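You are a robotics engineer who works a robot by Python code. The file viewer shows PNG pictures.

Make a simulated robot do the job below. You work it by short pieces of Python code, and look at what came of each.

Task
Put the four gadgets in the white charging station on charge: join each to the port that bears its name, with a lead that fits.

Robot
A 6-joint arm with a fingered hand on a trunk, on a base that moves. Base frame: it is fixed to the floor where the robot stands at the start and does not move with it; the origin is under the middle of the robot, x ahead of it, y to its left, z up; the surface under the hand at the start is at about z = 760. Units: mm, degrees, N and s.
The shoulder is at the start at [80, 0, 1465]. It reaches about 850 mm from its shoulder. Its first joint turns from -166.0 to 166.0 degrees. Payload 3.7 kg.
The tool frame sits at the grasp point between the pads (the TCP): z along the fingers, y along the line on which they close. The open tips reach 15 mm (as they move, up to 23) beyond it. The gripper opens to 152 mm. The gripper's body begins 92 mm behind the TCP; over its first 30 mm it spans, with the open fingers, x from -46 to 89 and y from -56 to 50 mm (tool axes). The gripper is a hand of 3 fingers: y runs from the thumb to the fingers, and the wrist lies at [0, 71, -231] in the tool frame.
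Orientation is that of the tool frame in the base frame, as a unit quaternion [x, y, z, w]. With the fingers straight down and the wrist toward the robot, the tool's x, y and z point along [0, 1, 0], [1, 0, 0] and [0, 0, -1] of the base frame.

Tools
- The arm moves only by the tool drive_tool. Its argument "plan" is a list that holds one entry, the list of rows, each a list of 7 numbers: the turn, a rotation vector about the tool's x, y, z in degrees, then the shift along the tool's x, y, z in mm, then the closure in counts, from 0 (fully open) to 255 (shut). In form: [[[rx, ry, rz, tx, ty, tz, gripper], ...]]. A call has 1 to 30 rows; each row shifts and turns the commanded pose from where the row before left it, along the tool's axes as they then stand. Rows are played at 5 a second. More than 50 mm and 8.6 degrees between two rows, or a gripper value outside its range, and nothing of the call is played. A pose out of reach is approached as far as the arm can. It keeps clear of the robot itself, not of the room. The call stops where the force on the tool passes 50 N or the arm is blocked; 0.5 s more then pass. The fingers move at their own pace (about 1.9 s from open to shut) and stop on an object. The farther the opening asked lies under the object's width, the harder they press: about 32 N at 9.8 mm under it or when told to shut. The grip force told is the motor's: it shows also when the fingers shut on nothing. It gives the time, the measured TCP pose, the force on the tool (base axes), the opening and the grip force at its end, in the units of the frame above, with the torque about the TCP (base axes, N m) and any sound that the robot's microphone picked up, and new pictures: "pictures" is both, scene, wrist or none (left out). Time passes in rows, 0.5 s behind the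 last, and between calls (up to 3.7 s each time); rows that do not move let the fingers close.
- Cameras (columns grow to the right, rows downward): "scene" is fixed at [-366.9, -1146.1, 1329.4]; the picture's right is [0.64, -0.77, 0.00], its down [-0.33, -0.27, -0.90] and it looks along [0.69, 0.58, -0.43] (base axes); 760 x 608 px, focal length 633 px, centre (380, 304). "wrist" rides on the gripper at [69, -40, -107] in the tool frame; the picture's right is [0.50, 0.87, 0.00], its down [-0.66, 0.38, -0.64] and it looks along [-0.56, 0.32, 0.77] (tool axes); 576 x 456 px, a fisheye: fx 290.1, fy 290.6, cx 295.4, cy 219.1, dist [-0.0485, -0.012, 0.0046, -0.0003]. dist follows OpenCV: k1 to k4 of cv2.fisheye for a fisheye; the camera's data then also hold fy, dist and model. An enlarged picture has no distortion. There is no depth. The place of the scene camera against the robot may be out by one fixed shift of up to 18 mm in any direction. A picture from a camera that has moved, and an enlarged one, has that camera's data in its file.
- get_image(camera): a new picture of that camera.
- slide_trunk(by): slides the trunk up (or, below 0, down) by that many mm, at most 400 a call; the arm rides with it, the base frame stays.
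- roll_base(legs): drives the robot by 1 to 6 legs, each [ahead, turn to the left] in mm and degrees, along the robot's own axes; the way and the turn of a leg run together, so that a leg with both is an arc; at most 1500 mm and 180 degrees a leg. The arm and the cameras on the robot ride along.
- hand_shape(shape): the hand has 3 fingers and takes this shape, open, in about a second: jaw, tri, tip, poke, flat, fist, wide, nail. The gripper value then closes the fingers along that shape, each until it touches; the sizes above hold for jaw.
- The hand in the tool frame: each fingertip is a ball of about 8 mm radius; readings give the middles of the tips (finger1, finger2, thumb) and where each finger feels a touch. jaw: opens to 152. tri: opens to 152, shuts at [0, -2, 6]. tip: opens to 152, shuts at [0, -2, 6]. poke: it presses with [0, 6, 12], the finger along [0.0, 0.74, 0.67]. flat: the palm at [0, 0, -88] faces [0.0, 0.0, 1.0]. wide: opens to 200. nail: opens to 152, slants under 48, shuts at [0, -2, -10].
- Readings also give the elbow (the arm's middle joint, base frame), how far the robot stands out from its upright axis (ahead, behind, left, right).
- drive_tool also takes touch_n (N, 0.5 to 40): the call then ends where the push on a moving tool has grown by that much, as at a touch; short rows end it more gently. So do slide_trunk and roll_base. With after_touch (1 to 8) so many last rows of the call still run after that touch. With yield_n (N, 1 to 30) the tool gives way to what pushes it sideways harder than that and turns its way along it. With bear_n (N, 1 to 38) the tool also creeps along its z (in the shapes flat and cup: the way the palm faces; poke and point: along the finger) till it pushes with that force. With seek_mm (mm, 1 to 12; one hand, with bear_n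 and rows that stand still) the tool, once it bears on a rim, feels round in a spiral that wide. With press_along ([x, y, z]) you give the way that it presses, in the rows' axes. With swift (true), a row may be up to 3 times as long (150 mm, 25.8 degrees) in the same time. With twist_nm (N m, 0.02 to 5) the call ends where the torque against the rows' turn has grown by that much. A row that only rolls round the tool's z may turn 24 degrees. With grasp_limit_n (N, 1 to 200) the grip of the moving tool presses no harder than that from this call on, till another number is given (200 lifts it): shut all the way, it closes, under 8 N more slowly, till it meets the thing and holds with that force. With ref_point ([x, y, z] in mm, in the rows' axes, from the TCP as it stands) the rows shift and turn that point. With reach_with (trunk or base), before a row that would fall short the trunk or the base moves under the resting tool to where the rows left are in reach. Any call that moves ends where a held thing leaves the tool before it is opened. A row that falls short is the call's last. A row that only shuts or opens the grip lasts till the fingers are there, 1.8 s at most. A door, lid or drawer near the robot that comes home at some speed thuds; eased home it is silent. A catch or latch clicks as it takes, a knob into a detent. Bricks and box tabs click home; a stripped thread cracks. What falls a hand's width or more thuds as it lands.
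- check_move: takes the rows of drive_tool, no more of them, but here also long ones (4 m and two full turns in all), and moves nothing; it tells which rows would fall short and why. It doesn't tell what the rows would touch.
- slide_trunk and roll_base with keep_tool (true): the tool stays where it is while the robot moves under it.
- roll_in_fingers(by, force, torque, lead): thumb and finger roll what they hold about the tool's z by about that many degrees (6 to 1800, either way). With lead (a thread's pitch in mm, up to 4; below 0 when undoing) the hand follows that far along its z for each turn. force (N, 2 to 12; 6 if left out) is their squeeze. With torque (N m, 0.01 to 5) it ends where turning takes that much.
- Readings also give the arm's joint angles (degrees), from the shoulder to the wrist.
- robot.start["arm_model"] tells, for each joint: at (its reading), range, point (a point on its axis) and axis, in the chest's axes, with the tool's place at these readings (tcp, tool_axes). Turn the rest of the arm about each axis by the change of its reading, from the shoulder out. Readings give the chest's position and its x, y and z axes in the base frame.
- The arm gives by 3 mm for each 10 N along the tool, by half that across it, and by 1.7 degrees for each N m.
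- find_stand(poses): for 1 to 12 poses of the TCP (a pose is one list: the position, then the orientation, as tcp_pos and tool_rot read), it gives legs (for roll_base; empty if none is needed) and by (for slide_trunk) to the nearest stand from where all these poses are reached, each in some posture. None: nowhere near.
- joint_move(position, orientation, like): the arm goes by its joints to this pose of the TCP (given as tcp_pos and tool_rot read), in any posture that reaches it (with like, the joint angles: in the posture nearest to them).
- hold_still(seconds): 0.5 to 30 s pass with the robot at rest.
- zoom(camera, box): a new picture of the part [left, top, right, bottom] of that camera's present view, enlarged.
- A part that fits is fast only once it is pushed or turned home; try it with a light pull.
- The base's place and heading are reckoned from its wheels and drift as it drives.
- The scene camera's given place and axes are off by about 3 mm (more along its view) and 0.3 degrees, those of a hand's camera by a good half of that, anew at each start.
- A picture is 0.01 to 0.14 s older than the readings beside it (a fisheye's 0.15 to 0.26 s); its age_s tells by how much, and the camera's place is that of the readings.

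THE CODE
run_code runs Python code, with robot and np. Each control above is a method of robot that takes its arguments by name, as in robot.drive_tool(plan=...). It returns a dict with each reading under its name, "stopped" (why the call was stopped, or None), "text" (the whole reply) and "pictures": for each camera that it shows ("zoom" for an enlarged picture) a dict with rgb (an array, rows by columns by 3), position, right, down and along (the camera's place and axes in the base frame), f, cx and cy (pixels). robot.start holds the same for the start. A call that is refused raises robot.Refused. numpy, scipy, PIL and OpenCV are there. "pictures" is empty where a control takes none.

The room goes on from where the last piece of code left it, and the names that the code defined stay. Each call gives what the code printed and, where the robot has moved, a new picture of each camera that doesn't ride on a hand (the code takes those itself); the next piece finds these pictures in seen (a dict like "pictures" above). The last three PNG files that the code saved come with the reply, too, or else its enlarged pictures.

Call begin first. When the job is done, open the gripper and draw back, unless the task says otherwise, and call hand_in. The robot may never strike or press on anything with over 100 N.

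Request:
begin()

```text
The code runs in /workdir/runs/start0.
clock: 0.0
tcp_pos: [360.7, -478.1, 1122.7]
tool_rot: [0.707, 0.707, 0.0, -0.001]
wrist_force: [0.1, -0.3, 0.2]
wrist_torque: [-0.02, 0.01, 0.01]
grip_width: 151.6
grip_force: 0.0
shape: jaw
fingertips: [[72.3, 41.8, 6.1], [-73.4, 42.1, 6.0], [0.2, -83.5, 6.2]]
joint angles: [53.7, 68.8, 0.0, 24.6, -34.9, -115.2, -62.7]
elbow: [277.5, -268.4, 1373.9]
trunk travel left (down, up): [-825.0, 15.0]
robot x, y, heading: [-1.4, 0.4, -0.2]
stands out: [492.0, 268.0, 304.0, 564.0]
chest position: [0.3, -0.5, 1464.2]
chest axes: [[1.0, 0.0, 0.0], [0.0, 1.0, 0.0002], [0.0, -0.0002, 1.0]]
at 0 s; pictures: scene
```

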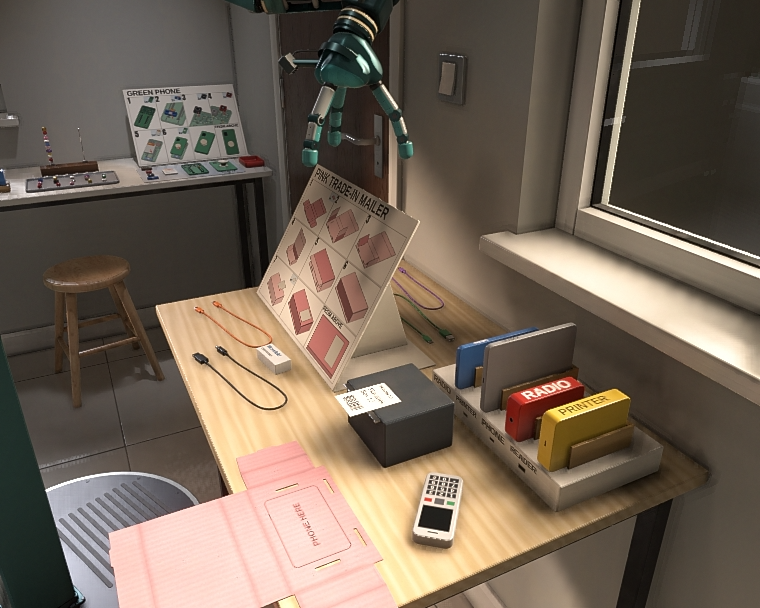

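```python
import numpy as np, json
from PIL import Image
print({k:v for k,v in robot.start.items() if k not in('pictures','text')})
r=robot.get_image(camera='wrist'); p=r['pictures']['wrist']; print({k:v for k,v in p.items() if k!='rgb'})
Image.fromarray(p['rgb']).save('w.png')
r=robot.zoom(camera='scene',box=[420,310,680,520]); Image.fromarray(r['pictures']['zoom']['rgb']).save('z1.png')
r=robot.zoom(camera='scene',box=[170,280,330,420]); Image.fromarray(r['pictures']['zoom']['rgb']).save('z2.png')
```

```text
{'stopped': None, 'clock': 0.0, 'tcp_pos': [360.7, -478.1, 1122.7], 'tool_rot': [0.707, 0.707, 0.0, -0.001], 'wrist_force': [0.1, -0.3, 0.2], 'wrist_torque': [-0.02, 0.01, 0.01], 'grip_width': 151.6, 'grip_force': 0.0, 'shape': 'jaw', 'fingertips': [[72.3, 41.8, 6.1], [-73.4, 42.1, 6.0], [0.2, -83.5, 6.2]], 'joint angles': [53.7, 68.8, 0.0, 24.6, -34.9, -115.2, -62.7], 'elbow': [277.5, -268.4, 1373.9], 'trunk travel left (down, up)': [-825.0, 15.0], 'robot x, y, heading': [-1.4, 0.4, -0.2], 'stands out': [492.0, 268.0, 304.0, 564.0], 'chest position': [0.3, -0.5, 1464.2], 'chest axes': [[1.0, 0.0, 0.0], [0.0, 1.0, 0.0002], [0.0, -0.0002, 1.0]], 'arm_model': {'at': [53.71, 68.79, 0.0, 24.62, -34.92, -115.17, -62.75], 'range': [[-164.0, 164.0], [-66.0, 124.0], [0.0, 0.0], [2.0, 147.0], [-164.0, 164.0], [-115.0, 55.0], [-172.0, 172.0]], 'point': [[80.0, 0.3, 98.3], [80.0, 0.3, 0.1], [136.5, -76.7, -37.0], [275.8, -266.4, -90.7], [326.5, -335.5, -120.7], [431.7, -478.7, -110.1], [386.7, -478.7, -163.7]], 'axis': [[0.0, -0.0002, -1.0], [-0.806, -0.5919, 0.0001], [0.0, 0.0, 0.0], [-0.806, -0.5919, 0.0001], [0.5908, -0.8046, 0.0596], [-0.6811, -0.4578, 0.5715], [-0.6427, -0.0002, -0.7661]], 'slides': [False, False, False, False, False, False, False], 'tcp': [361.0, -478.7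, -340.7], 'tool_axes': [[0.0, 1.0, -0.0002], [1.0, 0.0, 0.0001], [0.0001, -0.0002, -1.0]]}}
{'position': array([ 321.2, -411.3, 1232.7]), 'right': array([0.865 , 0.5017, 0.0019]), 'down': array([ 0.3826, -0.6621,  0.6444]), 'along': array([ 0.3245, -0.5567, -0.7647]), 'f': 290.1, 'cx': 295.4, 'cy': 219.1, 'fy': 290.6, 'dist': array([-0.0485, -0.012 ,  0.0046, -0.0003]), 'model': 'fisheye', 'age_s': 0.176}
at 0 s; pictures: w.png, z1.png, z2.png
```

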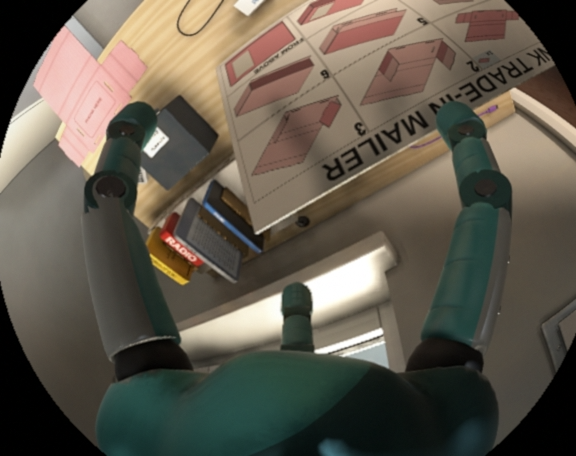

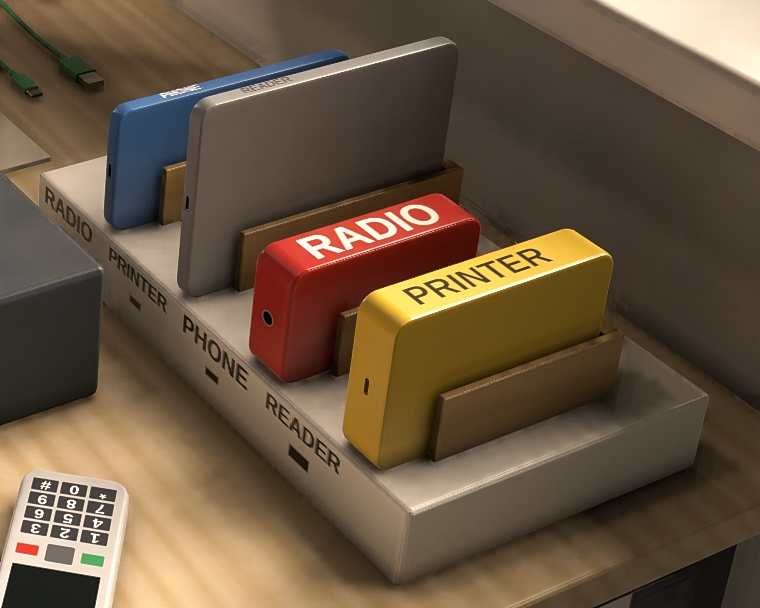

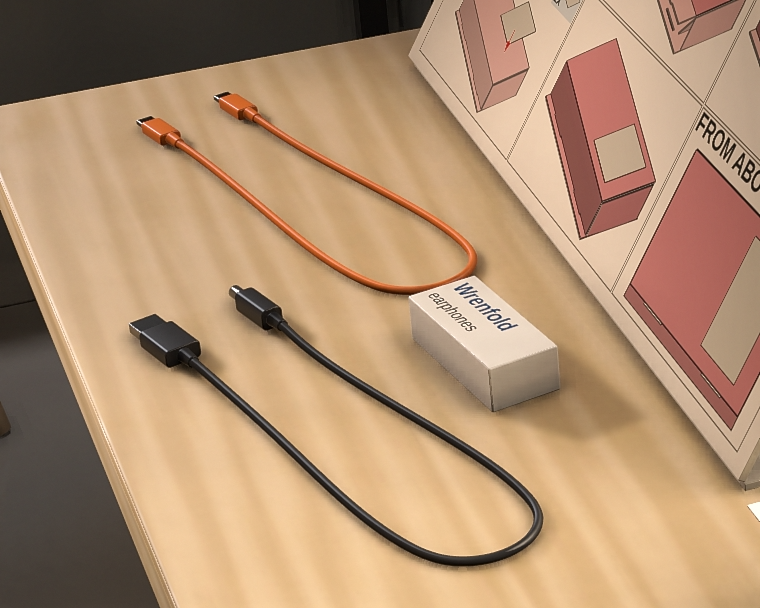

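```python
import cv2
from scipy.spatial.transform import Rotation as Rot
np.set_printoptions(precision=2,suppress=True,linewidth=150)
def ray(p,u,v):
    if p.get('model')=='fisheye':
        K=np.array([[p['f'],0,p['cx']],[0,p['fy'],p['cy']],[0,0,1]])
        x,y=cv2.fisheye.undistortPoints(np.array([[[u,v]]],float),K,np.array(p['dist'],float))[0,0]
    else:
        x=(u-p['cx'])/p['f']; y=(v-p['cy'])/p.get('fy',p['f'])
    d=np.array(p['right'])*x+np.array(p['down'])*y+np.array(p['along'])
    return np.array(p['position'],float),d/np.linalg.norm(d)
def onz(p,u,v,z):
    o,d=ray(p,u,v); return o+d*(z-o[2])/d[2]
def proj(p,X):
    q=np.array(X,float)-p['position']; c=np.array([q@p['right'],q@p['down'],q@p['along']])
    if p.get('model')=='fisheye':
        r=np.hypot(c[0],c[1]); th=np.arctan2(r,c[2]); k=p['dist']
        td=th*(1+k[0]*th**2+k[1]*th**4+k[2]*th**6+k[3]*th**8)
        return np.array([p['cx']+p['f']*td*c[0]/r,p['cy']+p['fy']*td*c[1]/r])
    return np.array([p['cx']+p['f']*c[0]/c[2],p['cy']+p.get('fy',p['f'])*c[1]/c[2]])
def tri(obs):
    A=np.zeros((3,3));b=np.zeros(3);L=[]
    for p,u,v in obs:
        o,d=ray(p,u,v);M=np.eye(3)-np.outer(d,d);A+=M;b+=M@o;L.append((o,M))
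    X=np.linalg.solve(A,b)
    return X,[round(float(np.linalg.norm(M@(X-o))),2) for o,M in L]
def zoom(cam,box,name):
    r=robot.zoom(camera=cam,box=[int(b) for b in box]); p=r['pictures']['zoom']; Image.fromarray(p['rgb']).save(name+'.png'); return p
def img(cam,name=None):
    p=robot.get_image(camera=cam)['pictures'][cam]
    if name: Image.fromarray(p['rgb']).save(name+'.png')
    return p
S=img('scene')
print({k:v for k,v in S.items() if k!='rgb'})
for n,(u,v) in dict(tabFL=(156,305),tabBR=(710,475),org1=(200,310),org2=(218,305),blk1=(200,358),blk2=(222,351),stFR=(557,511),stBR=(659,470),grn=(448,336),grn2=(428,339),purp=(400,271),box1=(384,467),box2=(452,443),signL=(258,294),signR=(332,389),phone=(437,520),ear=(275,372)).items():
    print(n,onz(S,u,v,760))
z1=zoom('scene',[380,255,480,355],'z1')
z2=zoom('scene',[320,350,480,480],'z2')
z3=zoom('scene',[420,360,560,490],'z3')
```

```text
{'position': array([ -366.9, -1146.1,  1329.4]), 'right': array([ 0.64, -0.77,  0.  ]), 'down': array([-0.33, -0.27, -0.9 ]), 'along': array([ 0.69,  0.58, -0.43]), 'f': 633.4, 'cx': 380.0, 'cy': 304.0, 'age_s': 0.111}
tabFL [250.73 -23.83 760.  ]
tabBR [  426.75 -1058.77   760.  ]
org1 [ 295.07 -114.33  760.  ]
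org2 [ 333.5  -123.25  760.  ]
blk1 [ 177.49 -277.18  760.  ]
blk2 [ 218.1  -286.84  760.  ]
stFR [ 234.33 -931.34  760.  ]
stBR [  393.43 -1003.09   760.  ]
grn [ 527.45 -569.04  760.  ]
grn2 [ 493.61 -546.91  760.  ]
purp [ 722.45 -300.45  760.  ]
box1 [ 160.7  -713.97  760.  ]
box2 [ 263.13 -755.82  760.  ]
signL [ 423.24 -144.63  760.  ]
signR [ 254.97 -526.46  760.  ]
phone [ 126.65 -825.66  760.  ]
ear [ 230.9  -415.14  760.  ]
at 0 s; pictures: z1.png, z2.png, z3.png
```

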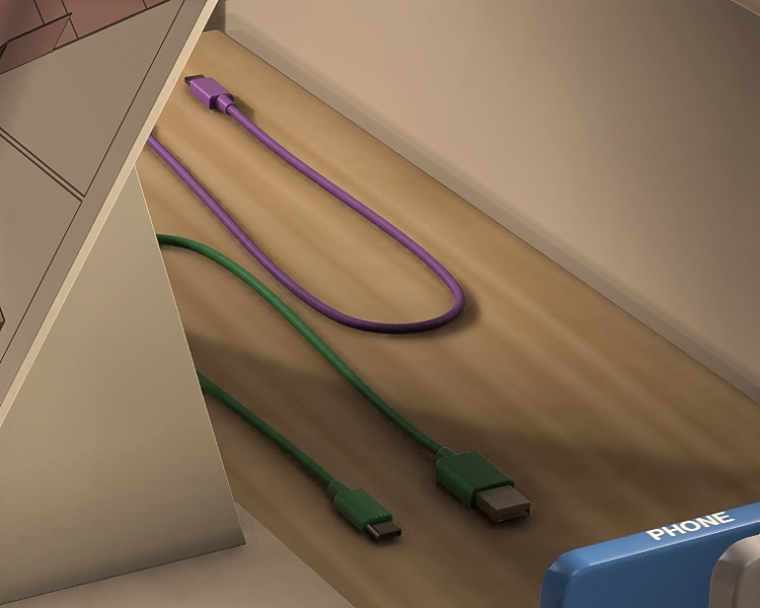

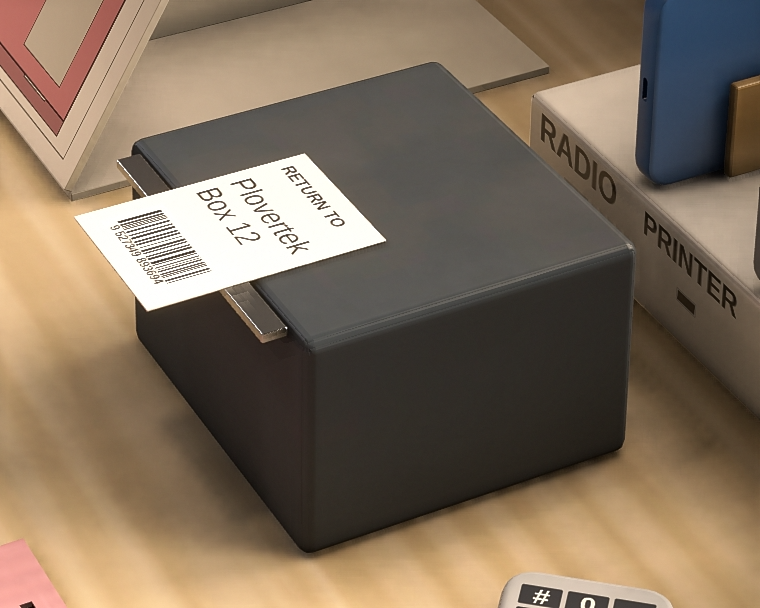

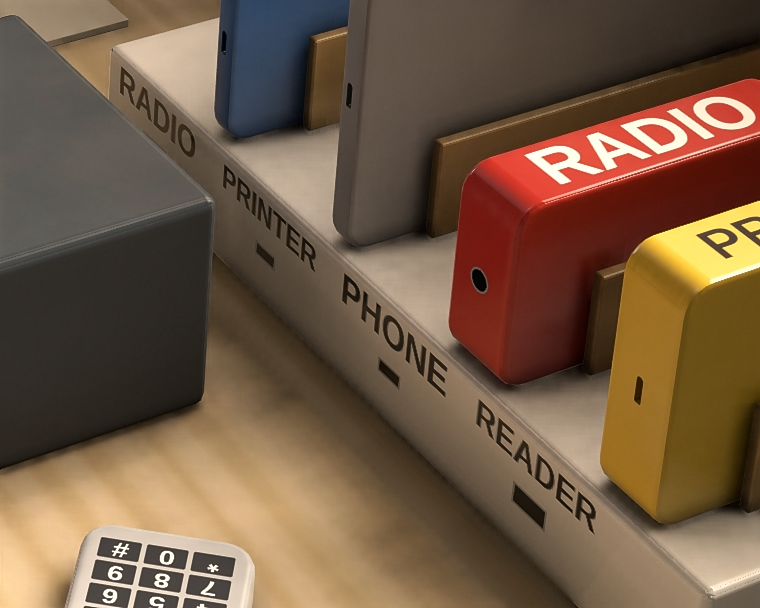

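```python
last=dict(robot.start)
def upd(r):
    global last
    if 'tcp_pos' in r: last=r
    return r
def pose():
    return np.array(last['tcp_pos'],float),Rot.from_quat(last['tool_rot']).as_matrix()
def show(r=None,keys=('clock','stopped','tcp_pos','tool_rot','wrist_force','wrist_torque','grip_width','grip_force','fingertips','joint angles')):
    r=r or last
    print({k:r[k] for k in keys if k in r})
def rows_to(P0,R0,P1,R1,g,step=40,astep=7):
    rv=Rot.from_matrix(R0.T@R1).as_rotvec()
    n=max(1,int(np.ceil(max(np.linalg.norm(P1-P0)/step,np.degrees(np.linalg.norm(rv))/astep))))
    rows=[];R=R0.copy()
    for i in range(n):
        t=R.T@((P1-P0)/n)
        rows.append([*np.degrees(rv/n).tolist(),*t.tolist(),g])
        R=R@Rot.from_rotvec(rv/n).as_matrix()
    return rows
r=robot.check_move(plan=[[[0,0,0,0,0,-30,0]]]); print(r['text'])
r=upd(robot.drive_tool(plan=[[[0,0,0,0,0,-30,0]]],pictures='both')); print(r['text']); print(r.keys())
W=r['pictures']['wrist']; S=r['pictures']['scene']
print(tri([(S,419,222),(p,256,232)]), tri([(S,332,389),(p,219,68)]))
```

```text
would fall short: row 1 (row 1: joint 5 at its end (1 is at the shoulder); short by 21.0 mm and 0.0 degrees; no clear posture reaches the last pose from here; it does with the base 450.0 mm ahead and 0.0 to the left; with reach_with the robot looks for a place from which the rows are in reach)
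fingertips at the last pose, as now bent (base frame): [[403.0, -406.0, 1148.0], [403.0, -552.0, 1148.0], [277.0, -479.0, 1148.0]]
clock: 0.6
tcp_pos: [361.8, -480.7, 1132.5]
tool_rot: [0.707, 0.707, 0.0, -0.001]
wrist_force: [-0.6, -0.5, -0.4]
wrist_torque: [0.0, 0.02, -0.03]
grip_width: 151.6
grip_force: 0.0
shape: jaw
fingertips: [[72.3, 41.8, 6.1], [-73.4, 42.1, 6.0], [0.2, -83.5, 6.2]]
joint angles: [53.7, 69.7, 0.0, 24.5, -35.1, -115.9, -63.3]
elbow: [277.3, -266.3, 1379.2]
out of reach, approached as far as the arm can: row 1 (row 1: joint 5 at its end (1 is at the shoulder); short by 20.0 mm and 0.0 degrees)
joints allow a turn about the tool's z of: [0.0, -110.0]
trunk travel left (down, up): [-825.0, 15.0]
robot x, y, heading: [-1.4, 0.4, -0.2]
stands out: [493.0, 268.0, 304.0, 566.0]
chest position: [0.2, -0.4, 1464.2]
chest axes: [[1.0, 0.0, 0.0], [0.0, 1.0, 0.0001], [0.0, -0.0001, 1.0]]
dict_keys(['stopped', 'text', 'clock', 'tcp_pos', 'tool_rot', 'wrist_force', 'wrist_torque', 'grip_width', 'grip_force', 'shape', 'fingertips', 'joint angles', 'elbow', 'out of reach, approached as far as the arm can', "joints allow a turn about the tool's z of", 'trunk travel left (down, up)', 'robot x, y, heading', 'stands out', 'chest position', 'chest axes', 'pictures'])
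(array([ 384.92, -596.73, 1025.7 ]), [1.19, 1.19]) (array([ 250.45, -535.05,  766.31]), [2.91, 2.91])
at 1 s; pictures: scene
```

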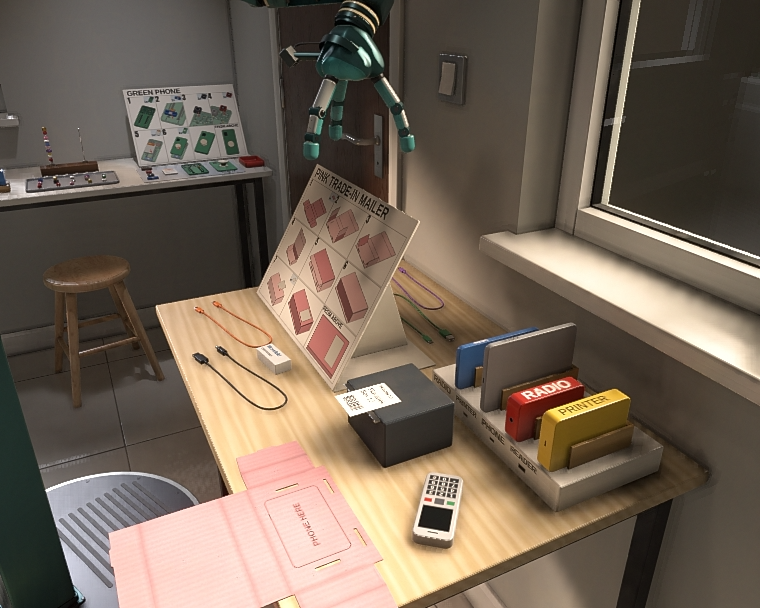

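```python
from scipy.optimize import least_squares
AM=robot.start['arm_model']
q0=np.array(AM['at']);JR=np.array(AM['range']);JP=np.array(AM['point']);JA=np.array(AM['axis'])
ACT=[0,1,3,4,5,6]
def chest():
    return np.array(last['chest position'],float),np.array(last['chest axes'],float).T
def fk(q,ch=None,pts=False):
    R=np.eye(3);t=np.zeros(3);P=[]
    for i in ACT:
        P.append(R@JP[i]+t)
        a=JA[i]/np.linalg.norm(JA[i]);Ri=Rot.from_rotvec(a*np.radians(q[i]-q0[i])).as_matrix()
        ti=JP[i]-Ri@JP[i]; t=R@ti+t; R=R@Ri
    c,C=ch or chest()
    Pt=C@(R@np.array(AM['tcp'])+t)+c; Rt=C@R@np.array(AM['tool_axes']).T
    if pts: return Pt,Rt,np.array([C@x+c for x in P])
    return Pt,Rt
def ik1(P,R,qi,ch=None):
    def f(x):
        q=np.zeros(7);q[ACT]=x;p,r=fk(q,ch)
        return np.r_[p-P,300*Rot.from_matrix(R.T@r).as_rotvec()]
    lo,hi=JR[ACT,0],JR[ACT,1]
    s=least_squares(f,np.clip(np.array(qi)[ACT],lo+.01,hi-.01),bounds=(lo,hi),max_nfev=60)
    q=np.zeros(7);q[ACT]=s.x
    return q,np.linalg.norm(s.fun)
def ikall(P,R,ch=None,n=14):
    rng=np.random.default_rng(0);out=[]
    for k in range(n):
        qi=rng.uniform(JR[:,0],JR[:,1]+1e-9) if k else np.array(last['joint angles'])
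        q,e=ik1(P,R,qi,ch)
        if e<1 and not any(np.abs(q-o).max()<2 for o in out): out.append(q)
    return out
print(fk(np.array(last['joint angles']),pts=True))
# table frame
a=onz(S,156,305,760); 
for uv in [(156,305),(190,390),(230,490),(255,288),(710,475),(560,545),(400,606)]: print(uv,onz(S,*uv,760))
TH=np.radians(-24.0)
def setT(th):
    global TH,D,L,RT
    TH=th;D=np.array([np.cos(TH),np.sin(TH),0]);L=np.array([-np.sin(TH),np.cos(TH),0]);RT=np.c_[D,L,[0,0,1]]
setT(TH)
def T(X): return RT.T@np.array(X,float)
def B(x): return RT@np.array(x,float)
for n,(u,v) in dict(tabFL=(156,305),tabF=(230,490),tabBR=(710,475),tabR=(400,606),org1=(200,310),org2=(218,305),blk1=(200,358),blk2=(222,351),stFR=(557,511),stBR=(659,470),grn=(448,336),grn2=(428,339),purp=(400,271),box1=(384,467),box2=(452,443),signL=(258,294),signR=(332,389),signB=(436,364),phone=(437,520),ear=(275,372),m1=(109,533),m2=(238,457),m3=(298,442),m4=(383,560)).items():
    print(n,T(onz(S,u,v,760)))
print(T([384.92,-596.73,1025.7]), T(last['tcp_pos']))
```

```text
(array([ 362.22, -479.89, 1132.36]), array([[-0.,  1., -0.],
       [ 1.,  0.,  0.],
       [ 0., -0., -1.]]), array([[  80.2 ,   -0.11, 1562.5 ],
       [  80.2 ,   -0.1 , 1464.3 ],
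       [ 276.88, -267.89, 1378.74],
       [ 327.83, -337.3 , 1349.92],
       [ 432.96, -480.35, 1362.95],
       [ 387.95, -480.25, 1309.36]]))
(156, 305) [250.73 -23.83 760.  ]
(190, 390) [ 104.88 -350.79  760.  ]
(230, 490) [  -1.55 -589.38  760.  ]
(255, 288) [ 439.99 -114.82  760.  ]
(710, 475) [  426.75 -1058.77   760.  ]
(560, 545) [ 185.81 -958.35  760.  ]
(400, 606) [   1.86 -866.32  760.  ]
tabFL [238.74  80.21 760.  ]
tabF [ 238.3  -539.06  760.  ]
tabBR [ 820.49 -793.66  760.  ]
tabR [ 354.07 -790.67  760.  ]
org1 [316.06  15.57 760.  ]
org2 [354.8   23.05 760.  ]
blk1 [ 274.88 -181.02  760.  ]
blk2 [ 315.92 -173.33  760.  ]
stFR [ 592.88 -755.51  760.  ]
stBR [ 767.41 -756.34  760.  ]
grn [ 713.3  -305.31  760.  ]
grn2 [ 673.38 -298.85  760.  ]
purp [782.2   19.37 760.  ]
box1 [ 437.2  -586.89  760.  ]
box2 [ 547.8  -583.45  760.  ]
signL [445.47  40.02 760.  ]
signR [ 447.06 -377.24  760.  ]
signB [ 640.08 -383.95  760.  ]
phone [ 451.52 -702.77  760.  ]
ear [ 379.79 -285.33  760.  ]
m1 [  90.81 -548.48  760.  ]
m2 [ 264.76 -478.57  760.  ]
m3 [ 350.69 -483.82  760.  ]
m4 [ 365.11 -728.63  760.  ]
[ 594.35 -388.58 1025.7 ] [ 526.04 -291.98 1132.5 ]
at 1 s; pictures: none, as the robot has not moved
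```

```python
def Rz(a): return Rot.from_euler('z',a,degrees=True).as_matrix()
def Rx(a): return Rot.from_euler('x',a,degrees=True).as_matrix()
def Ry(a): return Rot.from_euler('y',a,degrees=True).as_matrix()
RA0=np.c_[[-1,0,0],[0,1,0],[0,0,-1]].astype(float)  # in table frame: x=-d,y=+l,z=down
def RA(tilt=0,yaw=0,roll=0):
    # tilt: fingers lean toward +d ; roll about d ; yaw about vertical
    return RT@Rz(yaw)@Rx(roll)@Ry(-tilt)@RA0
G=[0]
def plan(P,R,g=None,step=40,astep=7):
    P0,R0=pose()
    return rows_to(P0,R0,np.array(P,float),R,G[0] if g is None else g,step,astep)
def chk(P,R):
    rows=plan(P,R,step=400,astep=60); print(robot.check_move(plan=[rows])['text'])
def simpath(P,R,n=8):
    P0,R0=pose();q=np.array(last['joint angles']);rv=Rot.from_matrix(R0.T@R).as_rotvec()
    for i in range(1,n+1):
        q,e=ik1(P0+(P-P0)*i/n,R0@Rot.from_rotvec(rv*i/n).as_matrix(),q); print(q,round(e,1))
P=B([420,-330,1100]);R=RA(10)
print(RT.T@R)
simpath(P,R);chk(P,R)
```

```text
[[-0.98  0.    0.17]
 [ 0.    1.    0.  ]
 [-0.17  0.   -0.98]]
[  54.4    63.41    0.     37.08  -39.1  -115.    -75.04] 10.0
[  55.23   54.55    0.     55.62  -42.26 -115.    -88.2 ] 8.0
[  56.18   48.11    0.     69.33  -43.06 -113.86  -98.96] 0.0
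[  57.63   43.61    0.     77.76  -41.51 -110.09 -107.55] 0.0
[  59.47   39.58    0.     84.95  -38.48 -106.06 -115.56] 0.0
[  61.73   35.94    0.     91.05  -34.13 -101.96 -123.26] 0.0
[  64.43   32.69    0.     96.11  -28.6   -97.93 -130.91] 0.0
[  67.57   29.86    0.    100.13  -22.02  -94.11 -138.71] 0.0
would fall short: row 1, 2 (row 1: joint 5 at its end (1 is at the shoulder); short by 57.0 mm and 32.0 degrees; another posture of the arm reaches the last pose; with reach_with the robot looks for a place from which the rows are in reach)
fingertips at the last pose, as now bent (base frame): [[202.0, -404.0, 1083.0], [333.0, -463.0, 1108.0], [216.0, -549.0, 1095.0]]
at 1 s; pictures: scene
```

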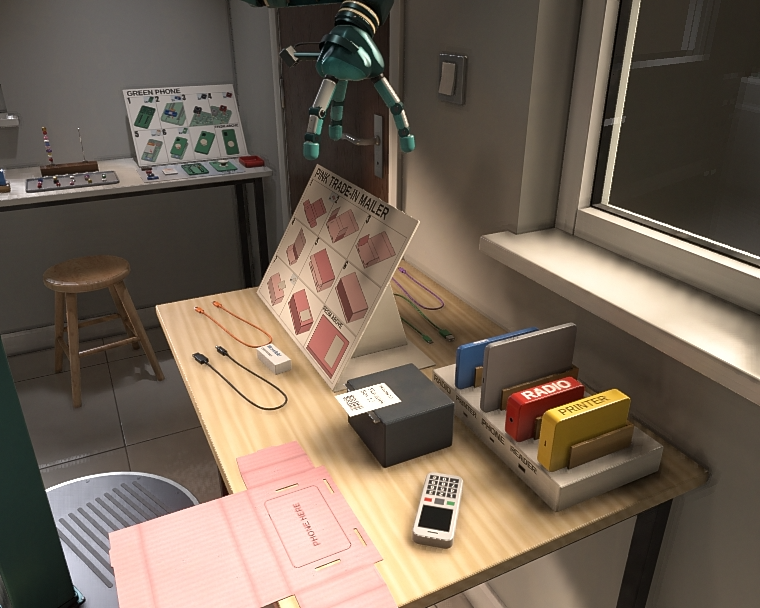

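```python
def drive(rows,**kw):
    out=None
    for i in range(0,len(rows),30):
        out=upd(robot.drive_tool(plan=[rows[i:i+30]],**kw))
        bad=[k for k in out if 'out of reach' in k]
        if out['stopped'] or bad:
            print('STOP:',out['stopped'],[out[k] for k in bad]);break
    for k in out:
        if 'sound' in k or 'heard' in k: print(k,out[k])
    return out
def path(wps,g=None,step=40,astep=7):
    P0,R0=pose();rows=[]
    for P,R in wps:
        rows+=rows_to(P0,R0,np.array(P,float),R,G[0] if g is None else g,step,astep);P0,R0=np.array(P,float),R
    return rows
def go(P,R,g=None,step=40,astep=7,**kw):
    if g is not None: G[0]=g
    return drive(path([(P,R)],step=step,astep=astep),**kw)
def st():
    P,R=pose(); print('T',T(P),'rv_vs_RA0',np.degrees(Rot.from_matrix(RT.T@R@RA0.T).as_rotvec()),'F',T(last['wrist_force']),'w',last['grip_width'],'gf',last['grip_force'],'q',last['joint angles'])
P0,R0=pose()
w1=(B([490,-300,1105]),R0@Rz(-15))
rows=path([w1,(P,R)])
print(robot.check_move(plan=[rows])['text'])
```

```text
would fall short: row 1, 2, 3, 4, 5, 6, 7, 8, 9, 10, 11 (row 1: joint 5 at its end (1 is at the shoulder); short by 13.0 mm and 4.0 degrees; another posture of the arm reaches the last pose; with reach_with the robot looks for a place from which the rows are in reach)
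fingertips at the last pose, as now bent (base frame): [[202.0, -404.0, 1083.0], [333.0, -463.0, 1108.0], [216.0, -549.0, 1095.0]]
at 1 s; pictures: scene
```

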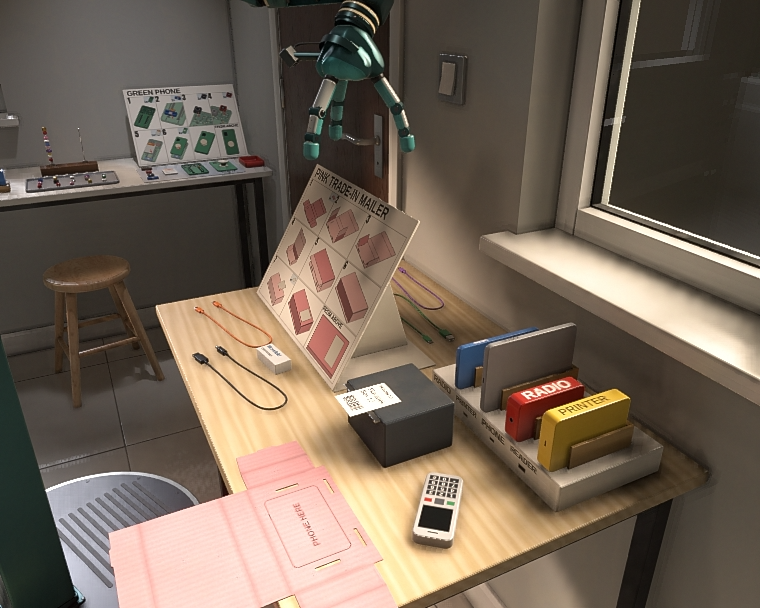

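```python
def jwps(qt,Pend=None,Rend=None,n=None):
    qs=np.array(last['joint angles']);P0,R0=pose();Pf,Rf=fk(qs)
    n=n or max(2,int(np.abs(qt-qs).max()/5)+1)
    w=[]
    for i in range(1,n+1):
        s=i/n;p_,r_=fk(qs+(qt-qs)*s); w.append((p_+(P0-Pf)*(1-s),r_))
    if Pend is not None: w[-1]=(np.array(Pend,float),Rend)
    return w
for q in ikall(P,R): print(q)
qt,e=ik1(P,R,np.array([67.57,29.86,0,100.13,-22.02,-94.11,-138.71]))
w=jwps(qt,P,R)
for a,b in w: print(T(a),RT.T@b[:,2])
rows=path(w);print(len(rows));print(robot.check_move(plan=[rows])['text'])
```

```text
[  67.57   29.86    0.    100.13  -22.02  -94.11 -138.71]
[ 528.29 -295.13 1125.57] [ 0.03  0.03 -1.  ]
[ 529.21 -298.21 1119.45] [ 0.06  0.06 -1.  ]
[ 528.81 -301.22 1114.09] [ 0.09  0.08 -0.99]
[ 527.08 -304.15 1109.42] [ 0.11  0.1  -0.99]
[ 524.05 -306.99 1105.4 ] [ 0.13  0.12 -0.98]
[ 519.75 -309.73 1101.98] [ 0.15  0.13 -0.98]
[ 514.23 -312.36 1099.14] [ 0.16  0.14 -0.98]
[ 507.53 -314.89 1096.85] [ 0.17  0.14 -0.97]
[ 499.73 -317.29 1095.11] [ 0.18  0.14 -0.97]
[ 490.89 -319.58 1093.91] [ 0.18  0.14 -0.97]
[ 481.08 -321.74 1093.28] [ 0.19  0.13 -0.97]
[ 470.38 -323.75 1093.24] [ 0.19  0.11 -0.98]
[ 458.84 -325.61 1093.84] [ 0.18  0.09 -0.98]
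[ 446.56 -327.28 1095.12] [ 0.18  0.07 -0.98]
[ 433.59 -328.76 1097.15] [ 0.18  0.04 -0.98]
[ 420. -330. 1100.] [ 0.17  0.   -0.98]
16
every row is in reach
fingertips at the last pose, as now bent (base frame): [[202.0, -404.0, 1083.0], [333.0, -463.0, 1108.0], [216.0, -549.0, 1095.0]]
at 1 s; pictures: scene
```

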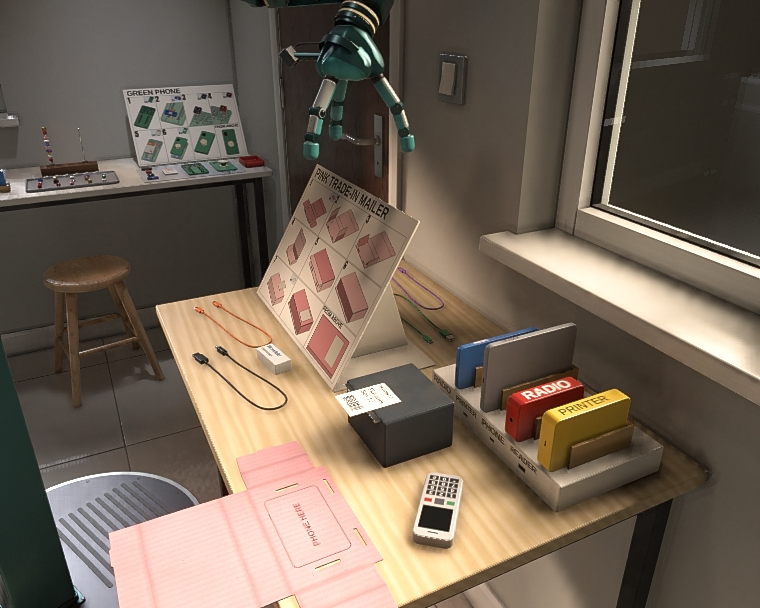

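```python
drive(rows);st()
go(B([400,-520,1000]),RA(15));st()
r=upd(robot.hand_shape(shape='nail'));show()
W1=img('wrist','w1')
for g in [150,180,200,215,230,255]:
    G[0]=g;r=drive([[0,0,0,0,0,0,g]]*2);print(g,r['grip_width'],r['grip_force'],r['fingertips'])
W2=img('wrist','w2')
S=img('scene');c=proj(S,last['tcp_pos']);print(c)
z=zoom('scene',[c[0]-130,c[1]-160,c[0]+130,c[1]+48],'z1')
```

```text
T [ 419.87 -329.62 1100.2 ] rv_vs_RA0 [-0.04 -9.75 -0.22] F [-0.66  0.25 -0.1 ] w 151.6 gf 0.1 q [67.5, 29.9, 0.0, 100.2, -22.4, -94.5, -138.8]
T [ 400.87 -520.77 1001.6 ] rv_vs_RA0 [  0.14 -15.01   0.25] F [ 0.94 -0.89 -0.1 ] w 151.6 gf 0.0 q [85.0, 53.6, 0.0, 29.6, -11.4, -42.1, -140.3]
{'clock': 7.0, 'stopped': None, 'tcp_pos': [154.7, -638.6, 1001.8], 'tool_rot': [0.204, 0.97, -0.029, 0.128], 'wrist_force': [-0.6, 0.3, -0.6], 'wrist_torque': [-0.02, -0.01, 0.02], 'grip_width': 151.6, 'grip_force': 0.1, 'fingertips': [[72.3, 41.8, 6.1], [-73.4, 42.1, 6.0], [0.2, -83.5, 6.2]], 'joint angles': [85.0, 53.3, 0.0, 30.0, -11.6, -42.1, -140.1]}
150 60.9 0.0 [[32.4, 19.5, -0.3], [-32.1, 19.6, 0.5], [-0.3, -39.0, 0.1]]
180 43.0 0.0 [[26.7, 14.6, -9.8], [-25.9, 15.3, -10.1], [-0.5, -30.7, -8.7]]
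200 31.1 0.0 [[20.9, 12.2, -10.3], [-20.9, 11.2, -9.9], [0.4, -23.3, -10.3]]
215 22.9 0.1 [[17.1, 9.5, -10.6], [-16.7, 10.1, -9.9], [-0.4, -20.3, -9.6]]
230 14.2 0.1 [[12.6, 6.5, -10.6], [-12.7, 6.4, -11.1], [0.6, -15.0, -9.5]]
255 0.0 31.9 [[6.4, 3.3, -10.3], [-6.8, 2.6, -10.6], [-0.2, -5.5, -9.9]]
[335.26 291.61]
at 16 s; pictures: scene, w1.png, w2.png, z1.png
```

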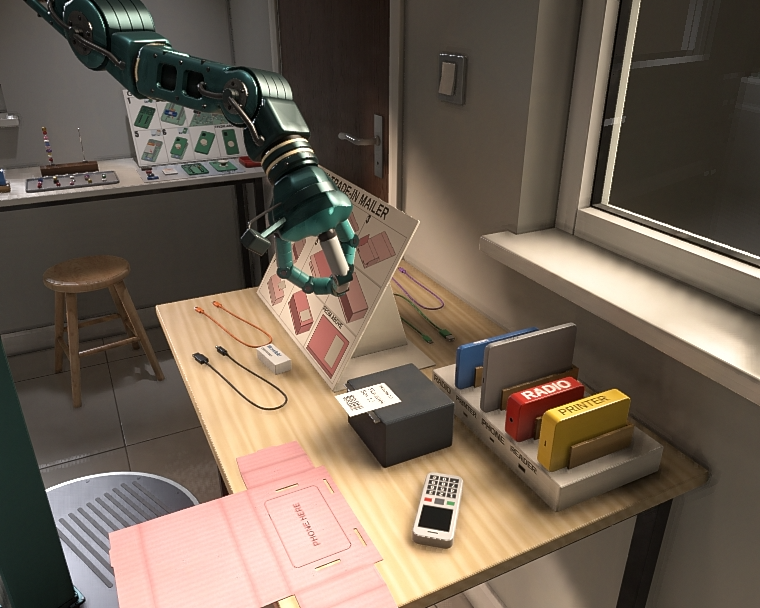

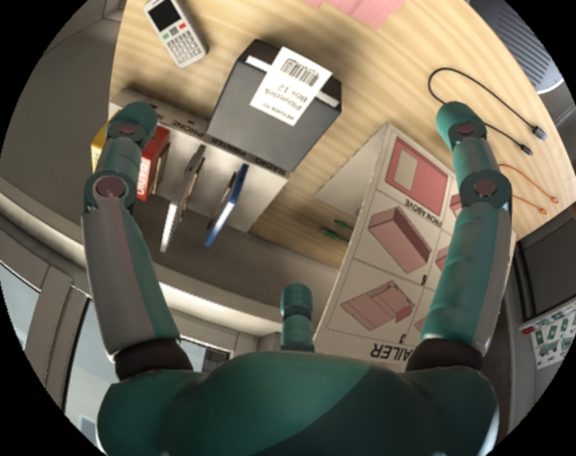

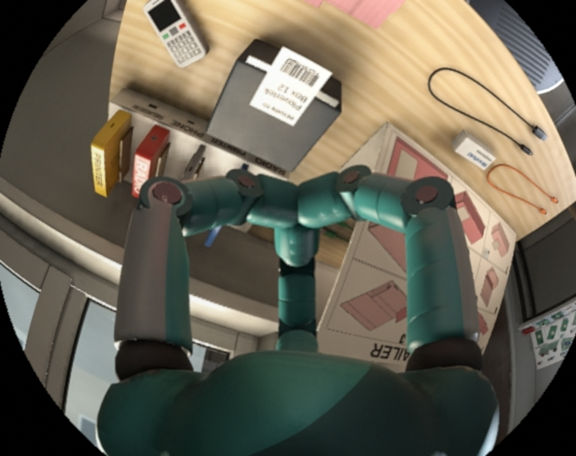

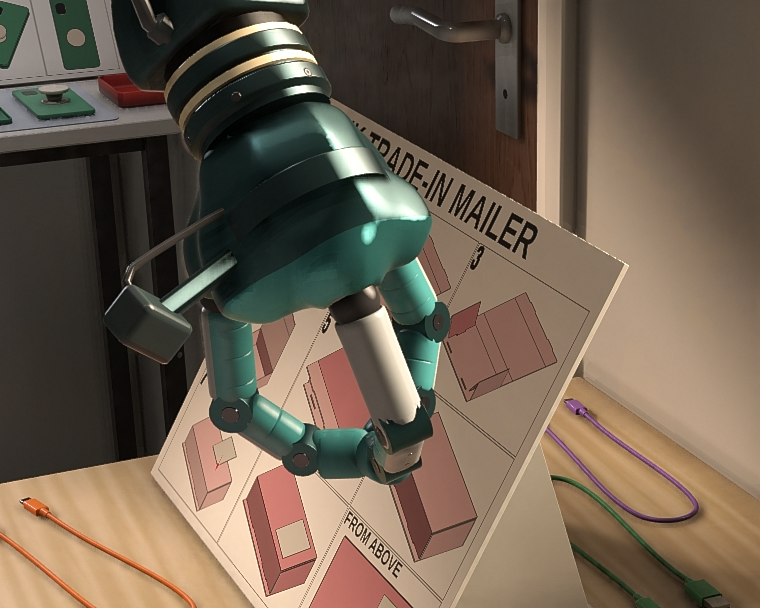

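```python
def zoomat(cam,X,half,name,p=None):
    p=p or img(cam);c=proj(p,X)
    asp=0.8 if cam=='scene' else 456/576
    return zoom(cam,[c[0]-half,c[1]-half*asp,c[0]+half,c[1]+half*asp],name)
def tool(x):
    P,R=pose();return P+R@np.array(x,float)
G[0]=225;r=drive([[0,0,0,0,0,0,225]]*3);print(r['grip_width'],r['fingertips'])
z=zoomat('scene',tool([0,0,-20]),63,'z1')
z=zoomat('wrist',tool([0,0,-10]),80,'z2');print({k:v for k,v in z.items() if k!='rgb'},z['rgb'].shape)
```

```text
16.6 [[15.9, 8.0, -10.2], [-14.8, 7.8, -9.9], [0.1, -18.0, -10.4]]
{'position': array([  50.8, -636.4, 1087.3]), 'right': array([-0.09,  0.99, -0.13]), 'down': array([0.59, 0.16, 0.79]), 'along': array([ 0.8, -0. , -0.6]), 'f': 992.8, 'cx': 296.8, 'cy': 295.7, 'age_s': 0.184} (576, 576, 3)
at 17 s; pictures: scene, z1.png, z2.png
```

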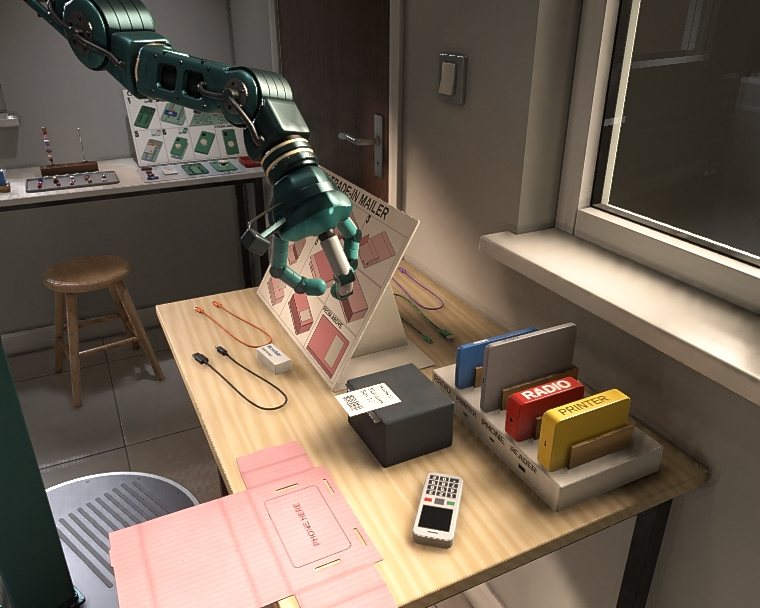

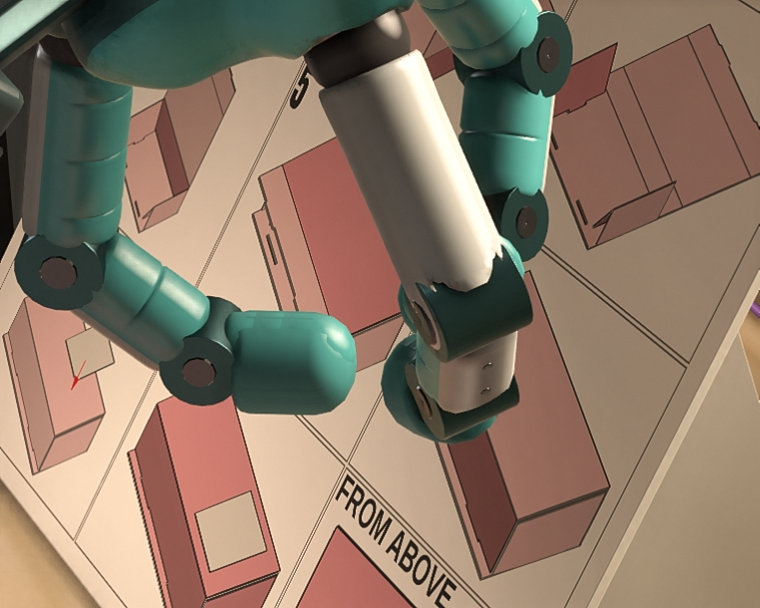

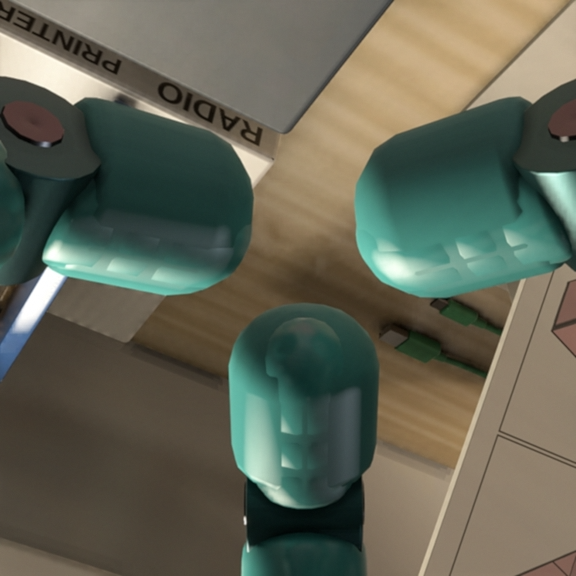

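```python
from PIL import ImageDraw
def mont(ims,name,cols=2,w=560):
    ims=[Image.fromarray(i['rgb']) if isinstance(i,dict) else i for i in ims]
    ims=[i.resize((w,int(w*i.height/i.width)),Image.LANCZOS) for i in ims];h=max(i.height for i in ims)
    M=Image.new('RGB',(w*cols,h*((len(ims)+cols-1)//cols)))
    for k,i in enumerate(ims): M.paste(i,((k%cols)*w,(k//cols)*h))
    M.save(name+'.png')
import os
ims=[]
for sh in ['tip','jaw','tri']:
    upd(robot.hand_shape(shape=sh))
    for g in [200,230,255,230]:
        G[0]=g;r=drive([[0,0,0,0,0,0,g]]*2);print(sh,g,r['grip_width'],r['grip_force'],r['fingertips'])
    ims+=[zoomat('scene',tool([0,0,-20]),63,'t'),zoomat('wrist',tool([0,0,0]),80,'t')]
os.remove('t.png')
mont(ims,'m')
```

```text
tip 200 32.9 0.1 [[20.8, 12.3, 6.1], [-20.9, 12.0, 6.3], [0.3, -25.8, 5.5]]
tip 230 13.1 0.1 [[9.0, 4.3, 4.8], [-9.3, 4.6, 3.9], [0.5, -12.1, 4.4]]
tip 255 0.1 31.8 [[5.3, 2.3, 6.1], [-5.3, 3.1, 5.6], [0.2, -5.6, 5.8]]
tip 230 14.2 0.1 [[14.2, 8.2, 5.6], [-14.3, 7.7, 6.4], [0.2, -16.7, 5.7]]
jaw 200 31.6 0.1 [[20.0, 12.1, 6.5], [-19.7, 12.1, 6.0], [-0.9, -24.5, 6.4]]
jaw 230 14.6 0.1 [[13.0, 8.6, 5.7], [-13.2, 7.7, 6.1], [0.3, -14.2, 5.5]]
jaw 255 0.2 31.6 [[5.2, 2.5, 5.5], [-4.8, 3.7, 5.9], [-0.5, -6.5, 6.1]]
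jaw 230 15.2 0.1 [[13.1, 8.7, 6.4], [-13.3, 8.2, 5.9], [0.4, -15.0, 6.4]]
tri 200 31.6 0.1 [[20.7, 12.3, 5.7], [-21.4, 12.0, 5.8], [0.1, -24.6, 5.4]]
tri 230 14.9 0.0 [[8.3, 4.6, 4.3], [-8.5, 4.6, 3.6], [0.2, -12.0, 3.1]]
tri 255 0.0 32.1 [[4.8, 3.8, 5.6], [-4.5, 3.1, 6.1], [-0.2, -7.0, 5.2]]
tri 230 14.2 0.1 [[14.3, 7.9, 6.0], [-13.0, 8.3, 6.3], [0.0, -16.1, 5.9]]
at 40 s; pictures: scene, m.png
```

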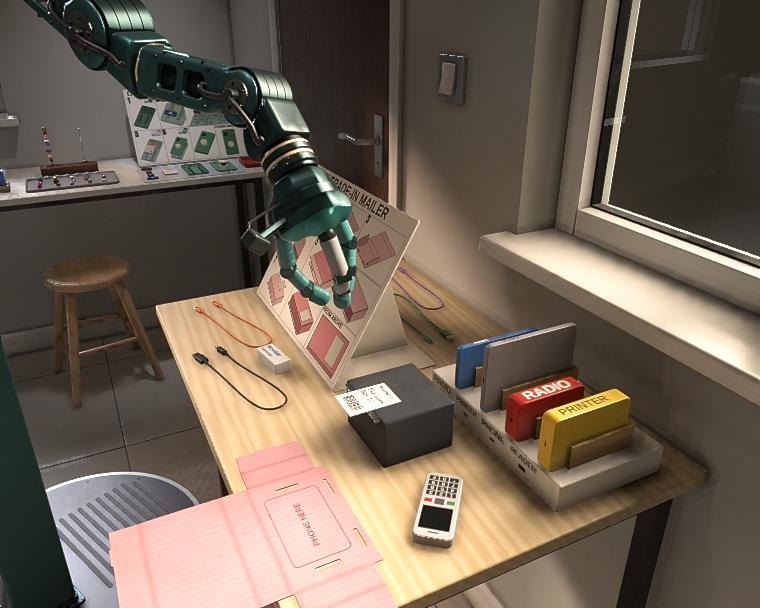

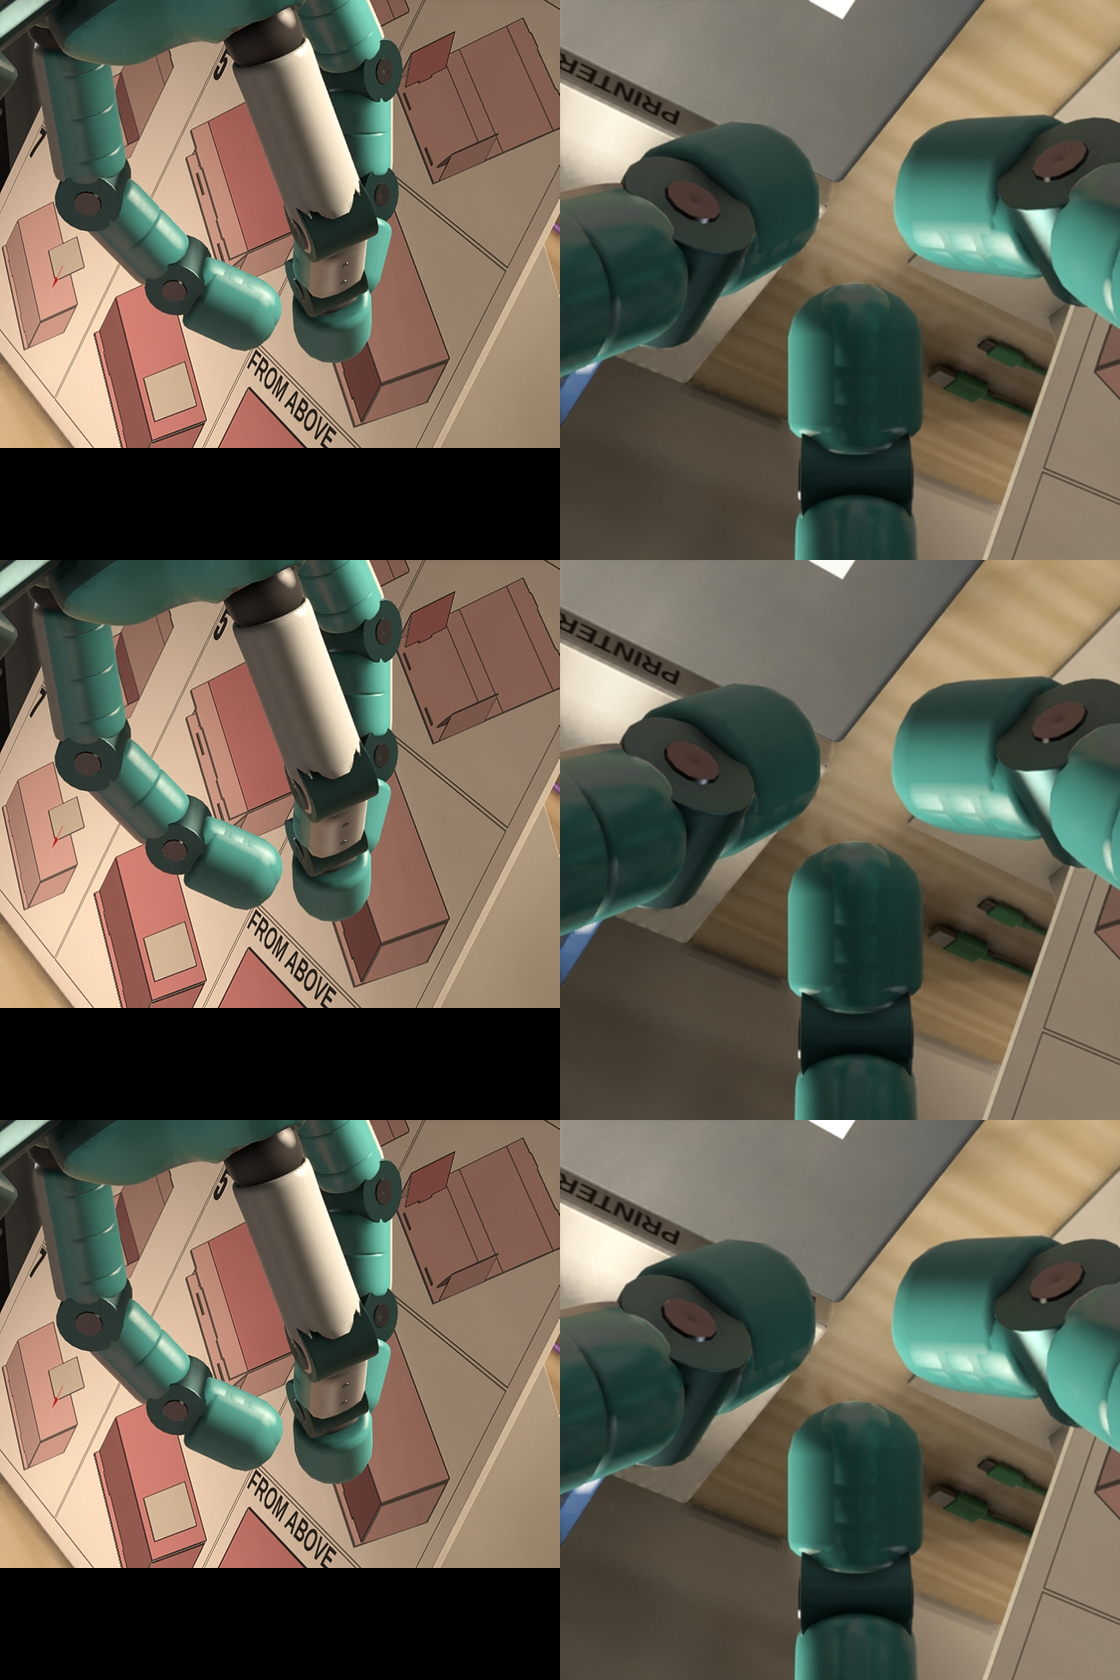

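```python
upd(robot.hand_shape(shape='tip'));G[0]=0
W=img('wrist','w')
za=zoomat('wrist',B([590,-640,800]),70,'z1',W)
zb=zoomat('wrist',B([500,-530,800]),80,'z2',W)
st()
```

```text
T [ 401.11 -520.56 1001.8 ] rv_vs_RA0 [ -0.2  -15.08   0.25] F [ 0.21 -0.23 -0.7 ] w 142.9 gf 0.1 q [85.0, 53.3, 0.0, 30.0, -11.6, -42.1, -140.1]
at 41 s; pictures: scene, w.png, z1.png, z2.png
```

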